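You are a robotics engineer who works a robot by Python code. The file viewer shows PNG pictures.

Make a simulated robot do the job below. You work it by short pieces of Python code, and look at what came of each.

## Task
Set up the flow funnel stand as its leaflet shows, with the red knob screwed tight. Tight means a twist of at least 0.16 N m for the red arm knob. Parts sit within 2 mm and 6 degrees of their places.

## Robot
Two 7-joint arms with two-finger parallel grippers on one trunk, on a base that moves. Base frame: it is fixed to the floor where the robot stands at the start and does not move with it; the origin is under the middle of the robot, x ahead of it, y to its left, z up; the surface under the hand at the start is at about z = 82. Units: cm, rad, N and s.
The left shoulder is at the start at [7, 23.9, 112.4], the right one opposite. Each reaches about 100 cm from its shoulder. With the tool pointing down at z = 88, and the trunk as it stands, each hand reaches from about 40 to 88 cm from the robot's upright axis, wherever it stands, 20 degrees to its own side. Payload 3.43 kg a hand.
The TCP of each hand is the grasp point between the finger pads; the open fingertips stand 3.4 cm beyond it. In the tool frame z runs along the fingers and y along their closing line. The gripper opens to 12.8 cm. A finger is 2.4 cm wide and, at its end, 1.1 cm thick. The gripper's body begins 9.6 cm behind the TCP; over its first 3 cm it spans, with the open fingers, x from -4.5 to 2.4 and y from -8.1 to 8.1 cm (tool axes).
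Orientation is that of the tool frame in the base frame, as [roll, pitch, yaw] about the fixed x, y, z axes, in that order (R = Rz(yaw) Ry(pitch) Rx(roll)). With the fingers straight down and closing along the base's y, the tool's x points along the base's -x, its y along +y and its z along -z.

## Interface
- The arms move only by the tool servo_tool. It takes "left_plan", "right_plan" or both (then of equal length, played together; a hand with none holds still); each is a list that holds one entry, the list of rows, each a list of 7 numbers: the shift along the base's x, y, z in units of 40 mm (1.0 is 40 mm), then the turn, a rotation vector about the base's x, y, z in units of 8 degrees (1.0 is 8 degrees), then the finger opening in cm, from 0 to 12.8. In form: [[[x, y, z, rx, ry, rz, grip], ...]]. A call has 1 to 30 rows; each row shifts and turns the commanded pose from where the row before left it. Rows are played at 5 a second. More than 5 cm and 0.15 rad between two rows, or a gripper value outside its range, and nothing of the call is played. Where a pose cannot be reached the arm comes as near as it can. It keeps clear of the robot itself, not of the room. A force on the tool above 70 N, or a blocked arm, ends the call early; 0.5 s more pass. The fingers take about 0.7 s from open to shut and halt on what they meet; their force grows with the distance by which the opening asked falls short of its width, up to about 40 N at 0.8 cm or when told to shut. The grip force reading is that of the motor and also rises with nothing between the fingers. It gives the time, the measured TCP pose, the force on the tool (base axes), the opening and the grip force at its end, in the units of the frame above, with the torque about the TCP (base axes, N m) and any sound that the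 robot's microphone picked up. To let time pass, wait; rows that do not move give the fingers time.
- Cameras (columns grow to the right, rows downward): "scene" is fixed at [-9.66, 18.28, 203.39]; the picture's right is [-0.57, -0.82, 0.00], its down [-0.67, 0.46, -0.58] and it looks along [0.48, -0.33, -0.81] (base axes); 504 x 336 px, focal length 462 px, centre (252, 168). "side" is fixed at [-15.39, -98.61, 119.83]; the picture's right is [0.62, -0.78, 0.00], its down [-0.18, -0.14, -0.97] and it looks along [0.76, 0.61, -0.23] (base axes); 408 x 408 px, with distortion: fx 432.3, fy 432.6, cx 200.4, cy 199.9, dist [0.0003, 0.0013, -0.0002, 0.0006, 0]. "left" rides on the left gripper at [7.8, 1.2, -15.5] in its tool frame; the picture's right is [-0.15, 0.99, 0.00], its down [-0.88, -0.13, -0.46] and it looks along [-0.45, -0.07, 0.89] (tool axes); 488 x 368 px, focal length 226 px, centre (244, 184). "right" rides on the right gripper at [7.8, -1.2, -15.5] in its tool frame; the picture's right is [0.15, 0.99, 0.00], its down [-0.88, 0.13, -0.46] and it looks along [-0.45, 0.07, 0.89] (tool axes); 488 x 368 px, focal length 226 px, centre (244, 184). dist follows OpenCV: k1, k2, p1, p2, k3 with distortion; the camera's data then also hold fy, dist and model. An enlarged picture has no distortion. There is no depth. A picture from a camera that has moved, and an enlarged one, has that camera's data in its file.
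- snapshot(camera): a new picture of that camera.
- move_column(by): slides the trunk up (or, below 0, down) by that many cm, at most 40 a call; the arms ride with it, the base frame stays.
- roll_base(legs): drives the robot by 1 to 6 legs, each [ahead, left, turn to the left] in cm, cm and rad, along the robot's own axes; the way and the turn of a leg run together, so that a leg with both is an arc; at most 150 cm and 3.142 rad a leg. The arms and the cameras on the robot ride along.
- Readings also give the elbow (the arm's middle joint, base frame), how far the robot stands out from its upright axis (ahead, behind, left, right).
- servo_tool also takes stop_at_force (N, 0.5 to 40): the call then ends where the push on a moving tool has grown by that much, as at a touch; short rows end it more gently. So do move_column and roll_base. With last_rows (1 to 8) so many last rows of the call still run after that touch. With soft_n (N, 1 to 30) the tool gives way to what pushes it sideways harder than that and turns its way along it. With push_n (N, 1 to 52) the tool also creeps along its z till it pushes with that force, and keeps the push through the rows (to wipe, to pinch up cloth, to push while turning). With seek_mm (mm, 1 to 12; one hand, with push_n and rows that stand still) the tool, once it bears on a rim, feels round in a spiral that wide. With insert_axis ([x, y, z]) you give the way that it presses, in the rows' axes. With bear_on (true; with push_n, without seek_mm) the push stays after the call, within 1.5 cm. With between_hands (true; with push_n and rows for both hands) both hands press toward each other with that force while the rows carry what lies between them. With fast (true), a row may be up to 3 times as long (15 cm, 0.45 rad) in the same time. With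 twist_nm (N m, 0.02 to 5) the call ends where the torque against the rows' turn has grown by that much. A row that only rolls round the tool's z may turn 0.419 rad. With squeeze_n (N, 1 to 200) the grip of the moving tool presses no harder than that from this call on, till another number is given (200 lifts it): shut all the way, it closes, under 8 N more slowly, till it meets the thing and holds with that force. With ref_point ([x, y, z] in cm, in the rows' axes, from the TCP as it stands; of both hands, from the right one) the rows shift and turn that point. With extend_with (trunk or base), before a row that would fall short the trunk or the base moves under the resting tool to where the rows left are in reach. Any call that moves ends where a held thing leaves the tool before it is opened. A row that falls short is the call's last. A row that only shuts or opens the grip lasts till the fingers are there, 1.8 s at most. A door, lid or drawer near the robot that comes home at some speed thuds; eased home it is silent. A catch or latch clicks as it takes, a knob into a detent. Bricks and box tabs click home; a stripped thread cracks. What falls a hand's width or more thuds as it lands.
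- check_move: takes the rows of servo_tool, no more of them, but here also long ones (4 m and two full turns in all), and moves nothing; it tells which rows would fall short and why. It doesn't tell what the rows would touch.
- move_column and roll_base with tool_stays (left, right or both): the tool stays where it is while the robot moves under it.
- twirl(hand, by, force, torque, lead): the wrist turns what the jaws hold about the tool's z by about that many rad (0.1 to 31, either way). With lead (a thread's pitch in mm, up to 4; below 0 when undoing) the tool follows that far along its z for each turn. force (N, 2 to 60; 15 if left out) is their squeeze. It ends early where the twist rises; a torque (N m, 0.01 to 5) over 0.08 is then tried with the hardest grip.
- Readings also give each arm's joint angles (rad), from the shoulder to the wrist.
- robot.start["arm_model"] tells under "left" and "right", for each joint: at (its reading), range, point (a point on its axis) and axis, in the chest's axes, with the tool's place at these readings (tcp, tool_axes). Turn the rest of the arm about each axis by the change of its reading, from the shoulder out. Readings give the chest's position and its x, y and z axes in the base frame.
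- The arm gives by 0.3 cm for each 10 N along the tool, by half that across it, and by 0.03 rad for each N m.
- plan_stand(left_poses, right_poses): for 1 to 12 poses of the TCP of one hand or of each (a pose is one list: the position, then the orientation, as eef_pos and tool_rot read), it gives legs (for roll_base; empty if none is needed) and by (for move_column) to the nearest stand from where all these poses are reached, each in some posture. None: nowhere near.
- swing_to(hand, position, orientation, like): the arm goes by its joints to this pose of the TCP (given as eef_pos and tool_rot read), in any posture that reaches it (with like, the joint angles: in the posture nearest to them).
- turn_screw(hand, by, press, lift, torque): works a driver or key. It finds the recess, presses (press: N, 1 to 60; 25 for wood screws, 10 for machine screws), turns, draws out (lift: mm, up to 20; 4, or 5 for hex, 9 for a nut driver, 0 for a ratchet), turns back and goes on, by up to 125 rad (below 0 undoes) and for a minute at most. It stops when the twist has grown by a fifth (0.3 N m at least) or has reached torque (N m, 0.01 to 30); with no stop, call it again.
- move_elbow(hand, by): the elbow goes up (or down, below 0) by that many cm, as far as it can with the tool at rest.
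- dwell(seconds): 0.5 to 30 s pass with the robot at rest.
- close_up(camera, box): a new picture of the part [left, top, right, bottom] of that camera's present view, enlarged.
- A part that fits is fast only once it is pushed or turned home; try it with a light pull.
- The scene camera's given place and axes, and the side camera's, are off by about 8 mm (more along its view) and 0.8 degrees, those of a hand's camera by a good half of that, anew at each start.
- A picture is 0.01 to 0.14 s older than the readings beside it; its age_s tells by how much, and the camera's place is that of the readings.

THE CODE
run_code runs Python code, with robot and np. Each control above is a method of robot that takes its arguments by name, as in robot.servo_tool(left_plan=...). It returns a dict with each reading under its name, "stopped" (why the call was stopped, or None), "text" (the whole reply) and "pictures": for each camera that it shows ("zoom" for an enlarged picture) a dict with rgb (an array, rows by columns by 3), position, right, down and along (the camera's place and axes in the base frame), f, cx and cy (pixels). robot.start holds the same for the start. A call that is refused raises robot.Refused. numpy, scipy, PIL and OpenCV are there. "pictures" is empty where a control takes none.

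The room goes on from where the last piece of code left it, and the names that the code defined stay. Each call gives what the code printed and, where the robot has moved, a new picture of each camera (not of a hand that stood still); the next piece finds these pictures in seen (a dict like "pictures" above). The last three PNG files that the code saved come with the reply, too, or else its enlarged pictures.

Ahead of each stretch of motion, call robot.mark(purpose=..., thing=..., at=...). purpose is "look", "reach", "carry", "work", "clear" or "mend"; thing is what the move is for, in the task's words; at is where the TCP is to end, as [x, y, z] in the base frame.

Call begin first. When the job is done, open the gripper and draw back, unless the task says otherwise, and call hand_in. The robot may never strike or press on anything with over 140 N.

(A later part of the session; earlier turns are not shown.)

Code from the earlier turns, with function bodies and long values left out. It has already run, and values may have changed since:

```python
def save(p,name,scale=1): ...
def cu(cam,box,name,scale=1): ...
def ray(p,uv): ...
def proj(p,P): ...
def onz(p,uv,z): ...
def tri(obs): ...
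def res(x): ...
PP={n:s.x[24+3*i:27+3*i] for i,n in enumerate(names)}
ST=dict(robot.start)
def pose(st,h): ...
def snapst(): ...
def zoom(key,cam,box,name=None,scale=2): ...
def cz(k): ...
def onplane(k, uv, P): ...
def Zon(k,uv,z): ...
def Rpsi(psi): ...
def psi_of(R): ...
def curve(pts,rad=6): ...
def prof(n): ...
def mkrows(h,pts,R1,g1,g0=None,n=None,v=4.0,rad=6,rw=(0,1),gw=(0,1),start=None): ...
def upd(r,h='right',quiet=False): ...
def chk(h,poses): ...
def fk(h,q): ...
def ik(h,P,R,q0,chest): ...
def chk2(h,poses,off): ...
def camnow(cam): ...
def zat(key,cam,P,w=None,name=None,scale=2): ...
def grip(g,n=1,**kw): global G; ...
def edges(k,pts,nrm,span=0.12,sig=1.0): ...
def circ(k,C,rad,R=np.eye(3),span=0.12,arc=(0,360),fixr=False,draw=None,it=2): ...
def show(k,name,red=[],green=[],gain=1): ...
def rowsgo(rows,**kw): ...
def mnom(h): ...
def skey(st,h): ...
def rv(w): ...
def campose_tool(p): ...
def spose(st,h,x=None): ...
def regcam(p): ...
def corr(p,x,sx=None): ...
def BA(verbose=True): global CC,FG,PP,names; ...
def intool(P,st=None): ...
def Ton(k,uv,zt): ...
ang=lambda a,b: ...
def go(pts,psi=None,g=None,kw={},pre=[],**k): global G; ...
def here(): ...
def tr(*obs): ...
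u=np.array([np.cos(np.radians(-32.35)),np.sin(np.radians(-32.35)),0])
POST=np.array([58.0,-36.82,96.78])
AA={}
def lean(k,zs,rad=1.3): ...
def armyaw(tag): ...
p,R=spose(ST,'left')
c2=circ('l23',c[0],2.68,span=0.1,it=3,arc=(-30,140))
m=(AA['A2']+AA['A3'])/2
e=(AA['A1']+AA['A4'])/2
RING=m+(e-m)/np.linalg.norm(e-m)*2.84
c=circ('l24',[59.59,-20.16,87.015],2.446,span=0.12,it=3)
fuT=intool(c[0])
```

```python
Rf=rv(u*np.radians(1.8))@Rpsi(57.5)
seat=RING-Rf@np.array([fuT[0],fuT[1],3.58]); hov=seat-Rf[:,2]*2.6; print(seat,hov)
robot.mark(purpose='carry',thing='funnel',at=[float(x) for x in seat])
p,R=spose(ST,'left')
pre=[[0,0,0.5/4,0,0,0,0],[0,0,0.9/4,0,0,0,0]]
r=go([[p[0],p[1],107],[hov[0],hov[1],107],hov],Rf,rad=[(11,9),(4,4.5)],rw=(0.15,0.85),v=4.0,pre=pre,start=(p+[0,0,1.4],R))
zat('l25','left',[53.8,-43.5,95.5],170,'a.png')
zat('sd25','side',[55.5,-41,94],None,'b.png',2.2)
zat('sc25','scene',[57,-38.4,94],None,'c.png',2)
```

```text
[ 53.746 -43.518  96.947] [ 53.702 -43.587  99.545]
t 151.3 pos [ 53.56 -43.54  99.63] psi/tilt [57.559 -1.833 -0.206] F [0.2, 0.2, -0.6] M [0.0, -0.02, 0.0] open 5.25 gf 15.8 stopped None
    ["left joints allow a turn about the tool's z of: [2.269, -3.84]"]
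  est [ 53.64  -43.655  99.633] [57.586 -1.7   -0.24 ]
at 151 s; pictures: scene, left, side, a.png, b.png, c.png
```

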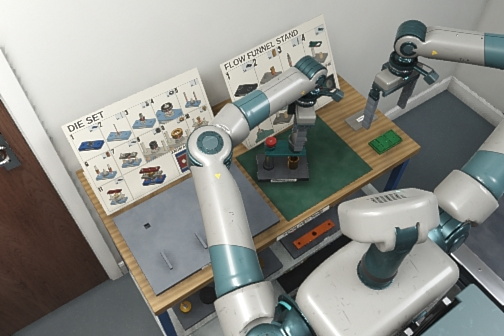

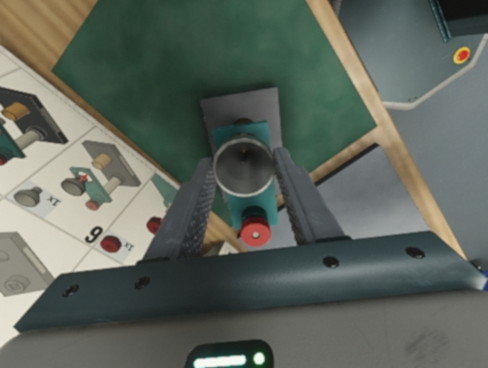

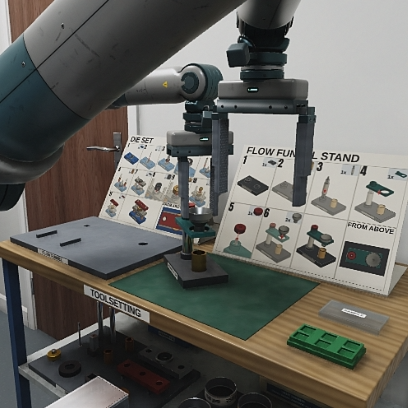

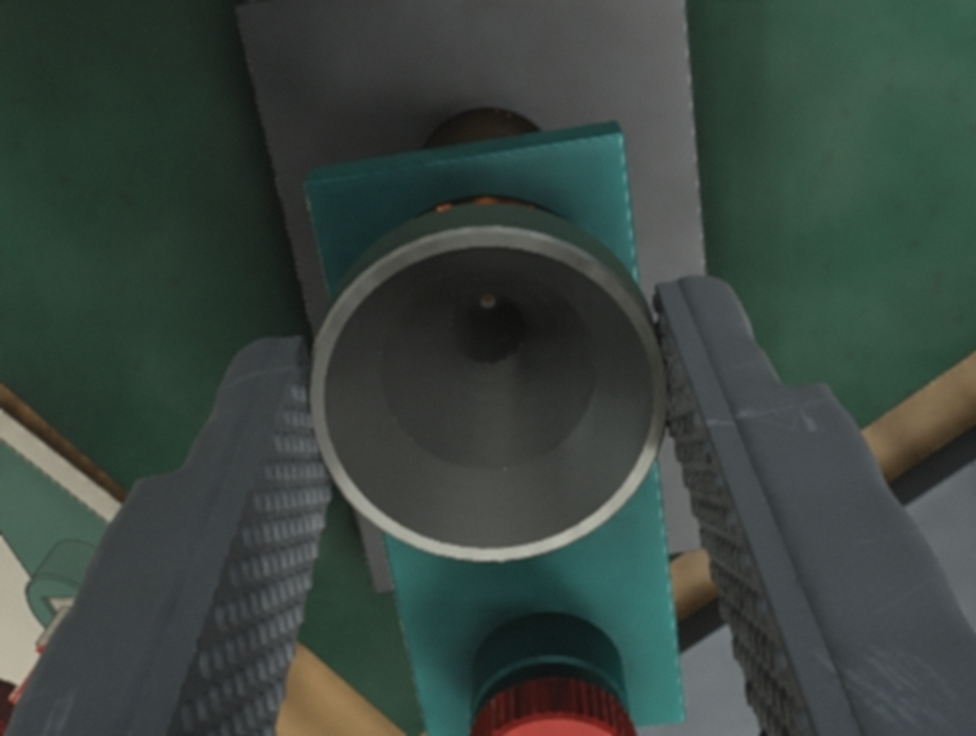

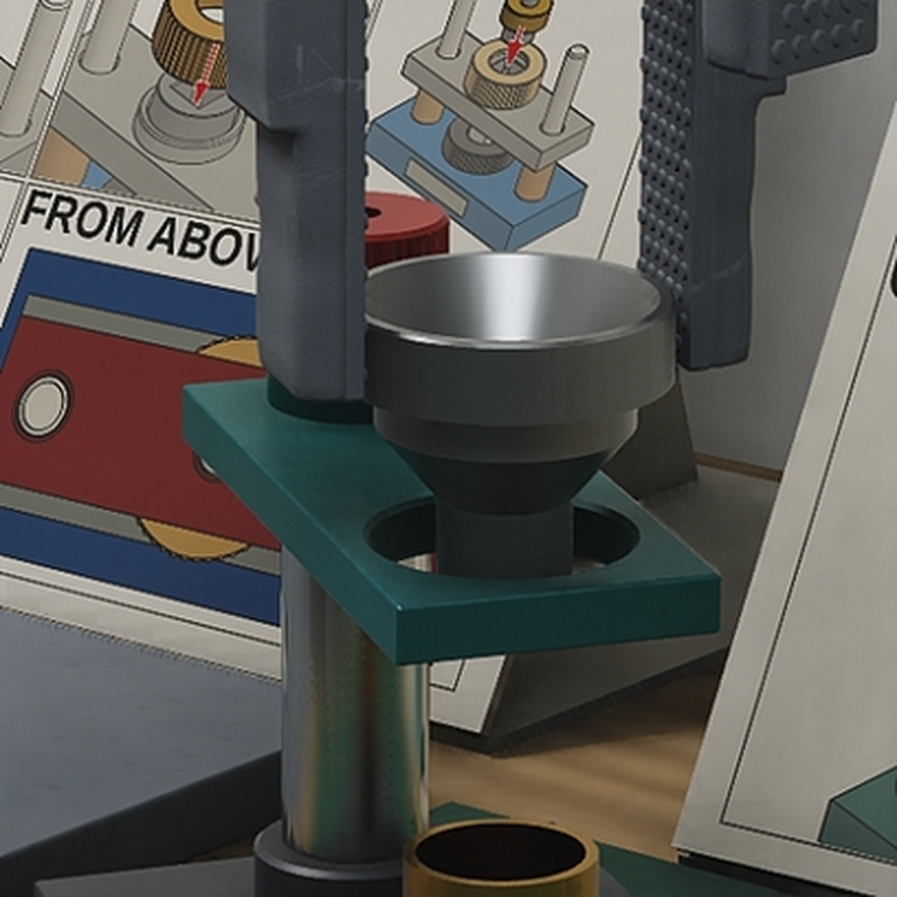

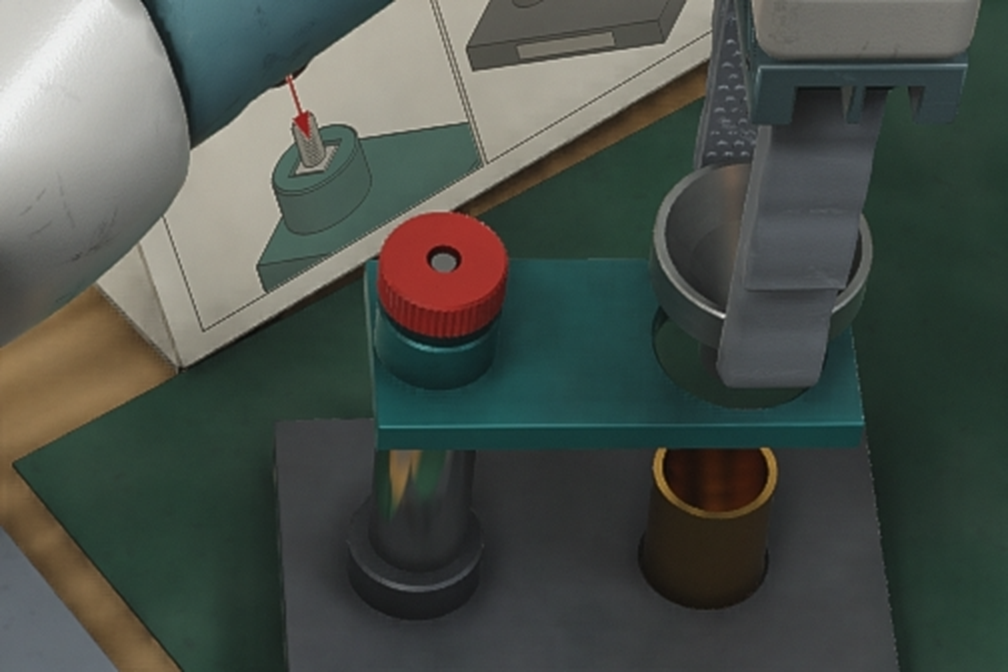

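```python
t,R=spose(ST,'left'); c=circ('l25',t+R@fuT,2.445,R,it=3); print(c,intool(c[0]))
dd=np.mean([Zon('l25',uv,AA[n][2])-AA[n] for n,uv in (('A2',(623,133)),('A3',(305,184)),('A1',(685,722)))],0); print('hand view offset',dd)
collar=c[0]+R[:,2]*1.33; d=RING+dd-collar; print('move',d)
print('side',onplane('sd25',(364,535),RING),onplane('sd25',(640,535),RING),onplane('sd25',(436,535),RING),onplane('sd25',(574,535),RING))
print('scene',circ('sc25',c[0],2.66,R,arc=[(0,110),(215,270)],fixr=True))
```

```text
(array([ 53.655, -43.659,  97.383]), 2.441, 1.0) [ 0.062 -0.005  2.249]
hand view offset [ 0.019 -0.009  0.   ]
move [ 0.118  0.141 -2.687]
side [-2.215 93.377] [ 2.233 93.385] [-1.055 93.379] [ 1.169 93.383]
scene (array([ 53.651, -43.701,  97.382]), 2.66, 0.35)
at 151 s; pictures: none, as the robot has not moved
```

```python
ax=Rf[:,2]
rows=[list(ax*0.5+[0.028,0.038,0]),list(ax*0.5+[0.028,0.038,0]),list(ax*0.4)]+[list(ax*0.25)]*3+[list(ax*0.18)]*6
r=rowsgo(rows,stop_at_force=4); here()
zat('l26','left',[53.8,-43.5,94.5],170,'a.png')
zat('sd26','side',[55.5,-41,92],None,'b.png',2.2)
zat('sc26','scene',[57,-38.4,94],None,'c.png',2)
```

```text
t 154.0 pos [ 53.72 -43.54  96.85] psi/tilt [57.559 -1.833 -0.091] F [0.5, 0.5, -0.2] M [0.01, 0.04, -0.01] open 5.25 gf 16.4 stopped stopped in row 11 (left hand): the force on the tool changed by as much as was asked; the commanded pose now lies on the row's line, as far along as the tool got
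    ["left joints allow a turn about the tool's z of: [2.269, -3.84]", "stopped in row 11 (left hand): the force on the tool changed by as much as was asked; the commanded pose now lies on the row's line, as far along as the tool got"]
  est [ 53.79  -43.533  96.876] [57.54  -1.74  -0.095]
at 154 s; pictures: scene, left, side, a.png, b.png, c.png
```

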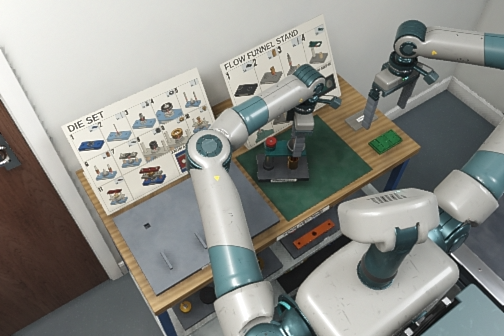

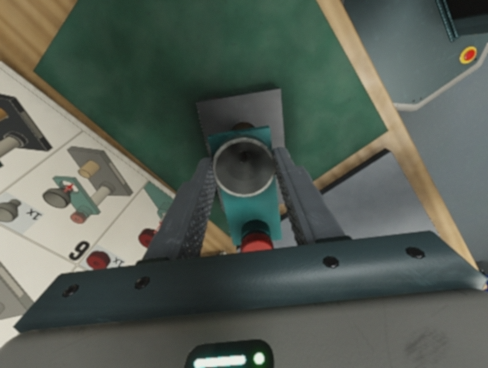

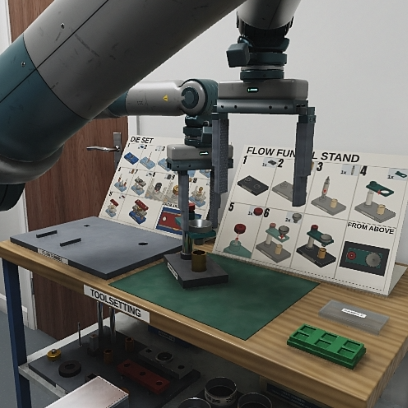

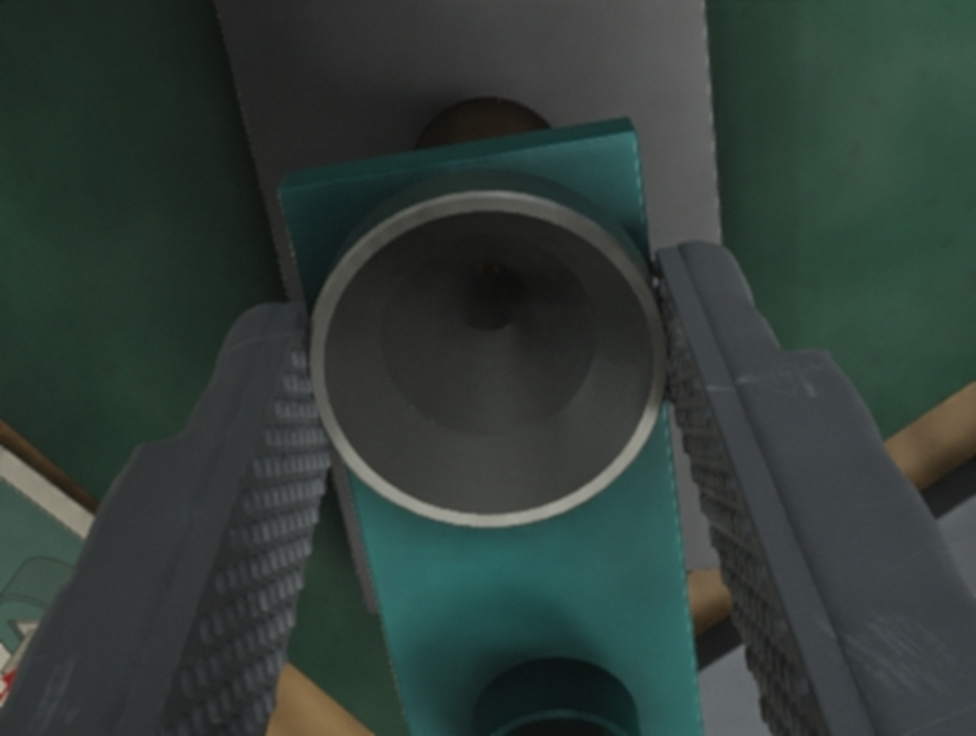

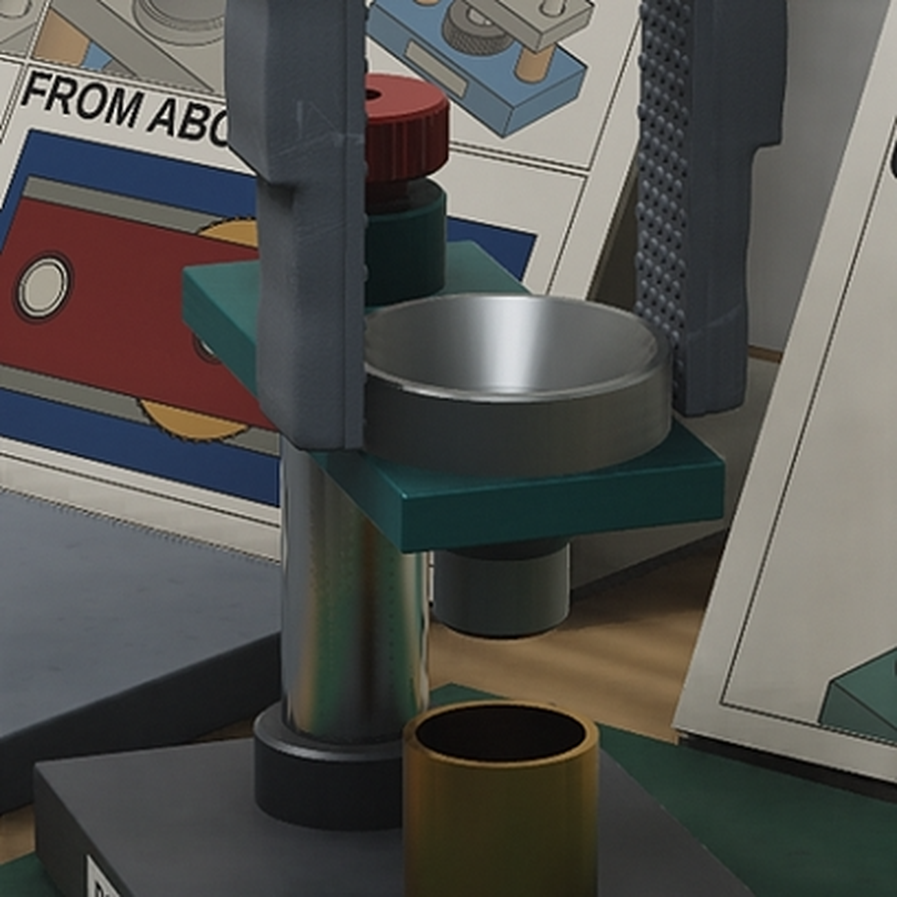

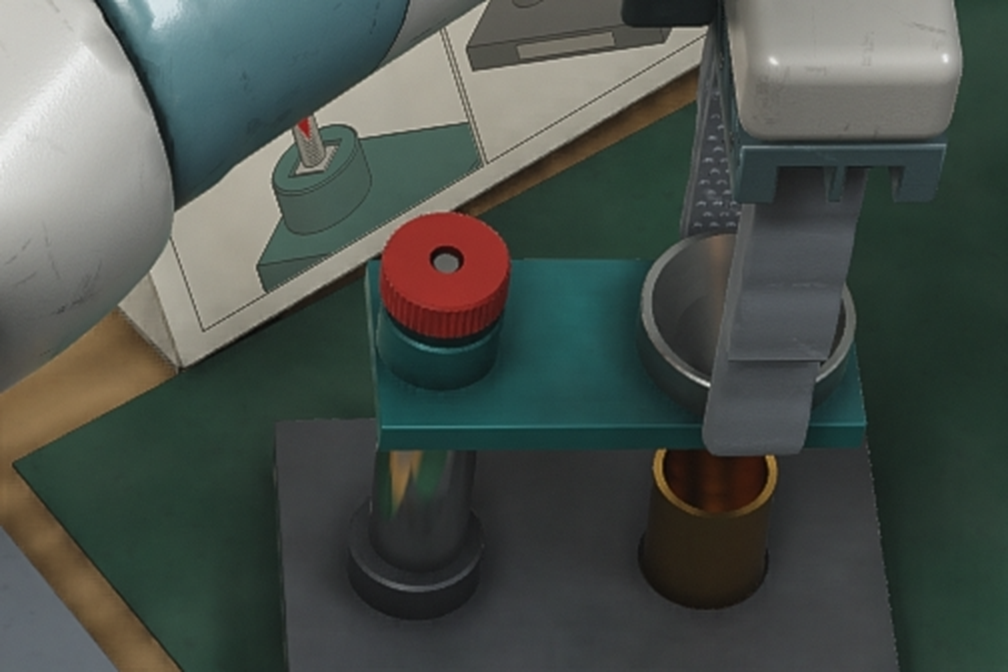

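```python
p,R=spose(ST,'left')
robot.mark(purpose='clear',thing='funnel',at=[49,-35,111])
r=grip(7.5)
r=go([[p[0],p[1],108],[49,-35,111]],57.5,10,rad=[(5,5)],gw=(0,0.5),v=3.5,start=(p,R))
zat('l27','left',[55.5,-41,91],200,'a.png')
zat('sd27','side',[55.5,-41,89.5],90,'b.png',2.2)
zat('sc27','scene',[56,-40,90],None,'c.png',2)
```

```text
t 154.6 pos [ 53.76 -43.56  96.84] psi/tilt [57.616 -1.662 -0.034] F [1.0, 0.5, -0.4] M [0.02, -0.01, 0.0] open 7.45 gf 0.0 stopped None
    ["left joints allow a turn about the tool's z of: [2.269, -3.84]"]
t 156.7 pos [ 48.86 -34.79 111.09] psi/tilt [57.559 -0.344  0.034] F [0.0, 0.7, -0.3] M [-0.03, -0.03, 0.01] open 9.95 gf 0.0 stopped None
    ["left joints allow a turn about the tool's z of: [2.443, -4.189]"]
  est [ 48.856 -34.89  111.108] [57.661 -0.333 -0.025]
at 157 s; pictures: scene, left, side, a.png, b.png, c.png
```

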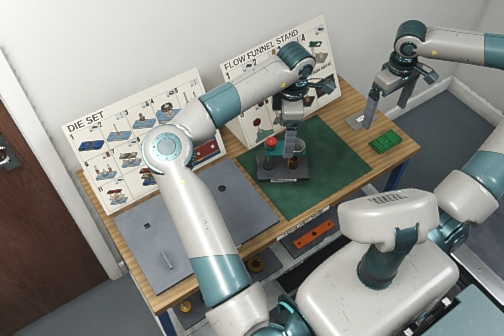

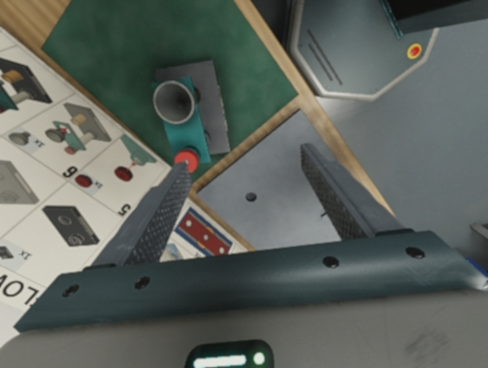

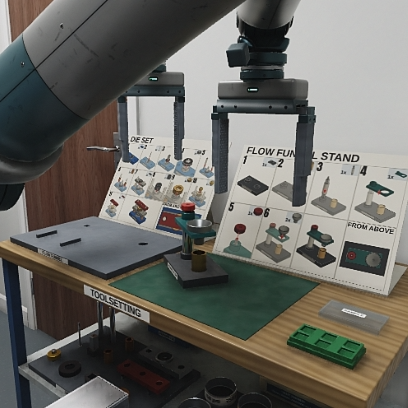

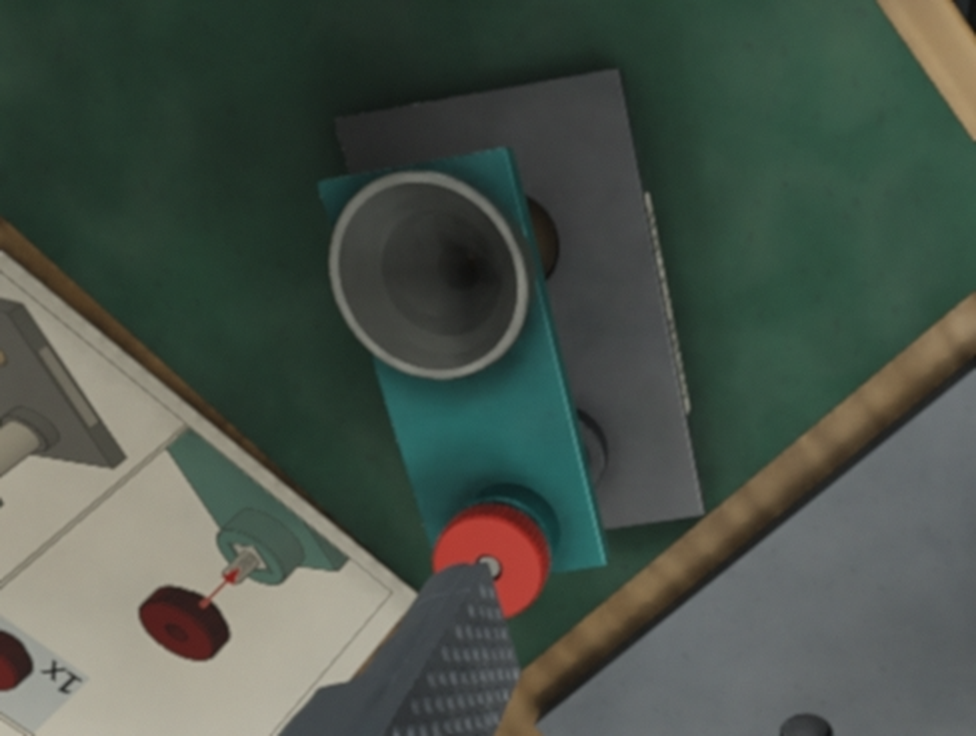

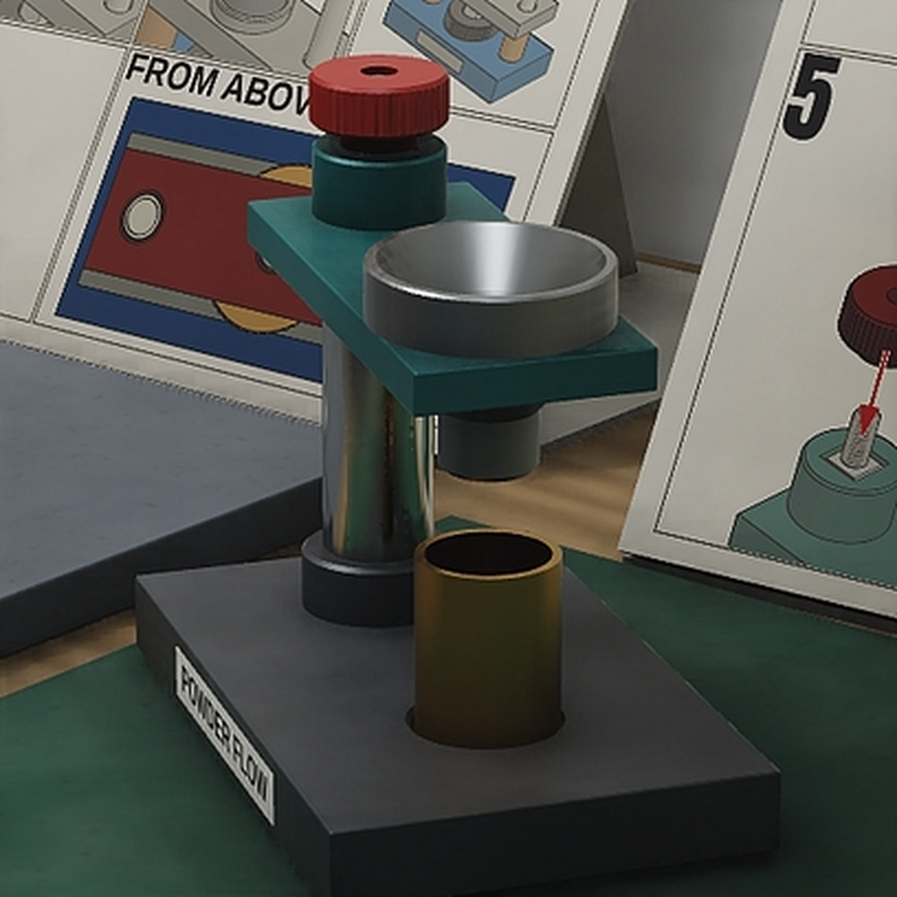

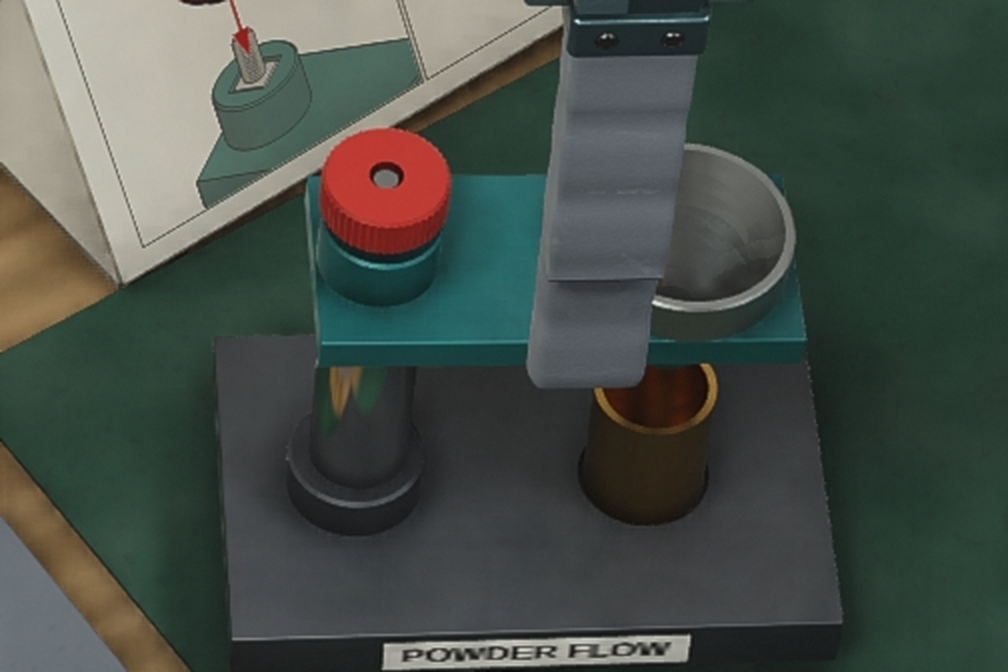

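```python
for n,s_,c_ in [('A1',(248,203),(320,344)),('A4',(472,181),(306,177)),('A2',(413,377),(805,339)),('A3',(657,347),(783,174))]:
    AA[n]=tr(('sd27',s_),('sc27',c_))[0]
m=(AA['A2']+AA['A3'])/2; e=(AA['A1']+AA['A4'])/2; RING=m+(e-m)/np.linalg.norm(e-m)*2.84
print('ring',RING,'yaw',ang(m,e),'slope',np.degrees(np.arcsin((e-m)[2]/12.2)))
f=tr(('sd27',(490,261)),('l27',(429,274)))[0]; print('funnel rim',f,f-RING)
k=tr(('sd27',(379,71)),('sc27',(387,175)))[0]; print('knob',k,k-POST)
print('base',[tr(('sd27',s_),('sc27',c_))[0]-PP[n] for n,s_,c_ in [('B1',(135,576),(232,639)),('B2',(330,833),(843,623))]])
```

```text
ring [ 53.775 -43.555  93.293] yaw 57.72646040008652 slope 2.2963282430154486
funnel rim [ 53.581 -43.689  94.645] [-0.194 -0.134  1.352]
knob [ 57.794 -37.06   96.98 ] [-0.206 -0.24   0.2  ]
base [array([0.003, 0.032, 0.034]), array([-0.024,  0.01 ,  0.017])]
at 157 s; pictures: none, as the robot has not moved
```

```python
Ra=rv(u*np.radians(2.3))
dd=np.mean([Zon('l27',uv,AA[n][2])-AA[n] for n,uv in (('A2',(506,148)),('A3',(318,183)),('A1',(599,567)))],0)
c=circ('l27',RING+Ra[:,2]*1.33+dd,2.445,Ra,it=3); print('funnel vs ring',c[0]-dd-Ra[:,2]*1.33-RING,c[1:],dd)
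c=circ('sc27',RING+Ra[:,2]*1.33,2.445,Ra,arc=(140,320),fixr=True,span=0.08); print('scene',c[0]-Ra[:,2]*1.33-RING,c[1:])
zat('sd28','side',[58,-36.8,86],40,None,2.2); show('sd28','a.png',gain=2.0)
```

```text
funnel vs ring [-0.074  0.057  0.   ] (2.438, 1.0) [ 0.046 -0.078  0.   ]
scene [-0.02   0.038  0.001] (2.445, 1.0)
at 157 s; pictures: a.png
```

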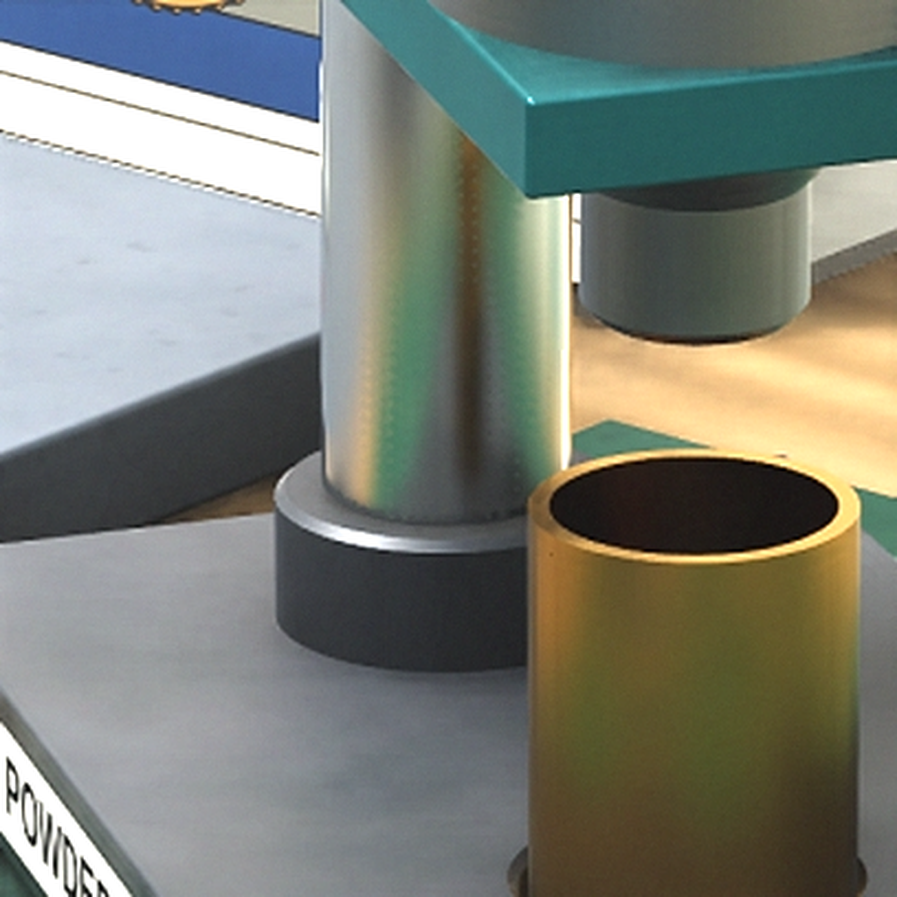

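Request:
hand_in()

```text
Handed in.
```

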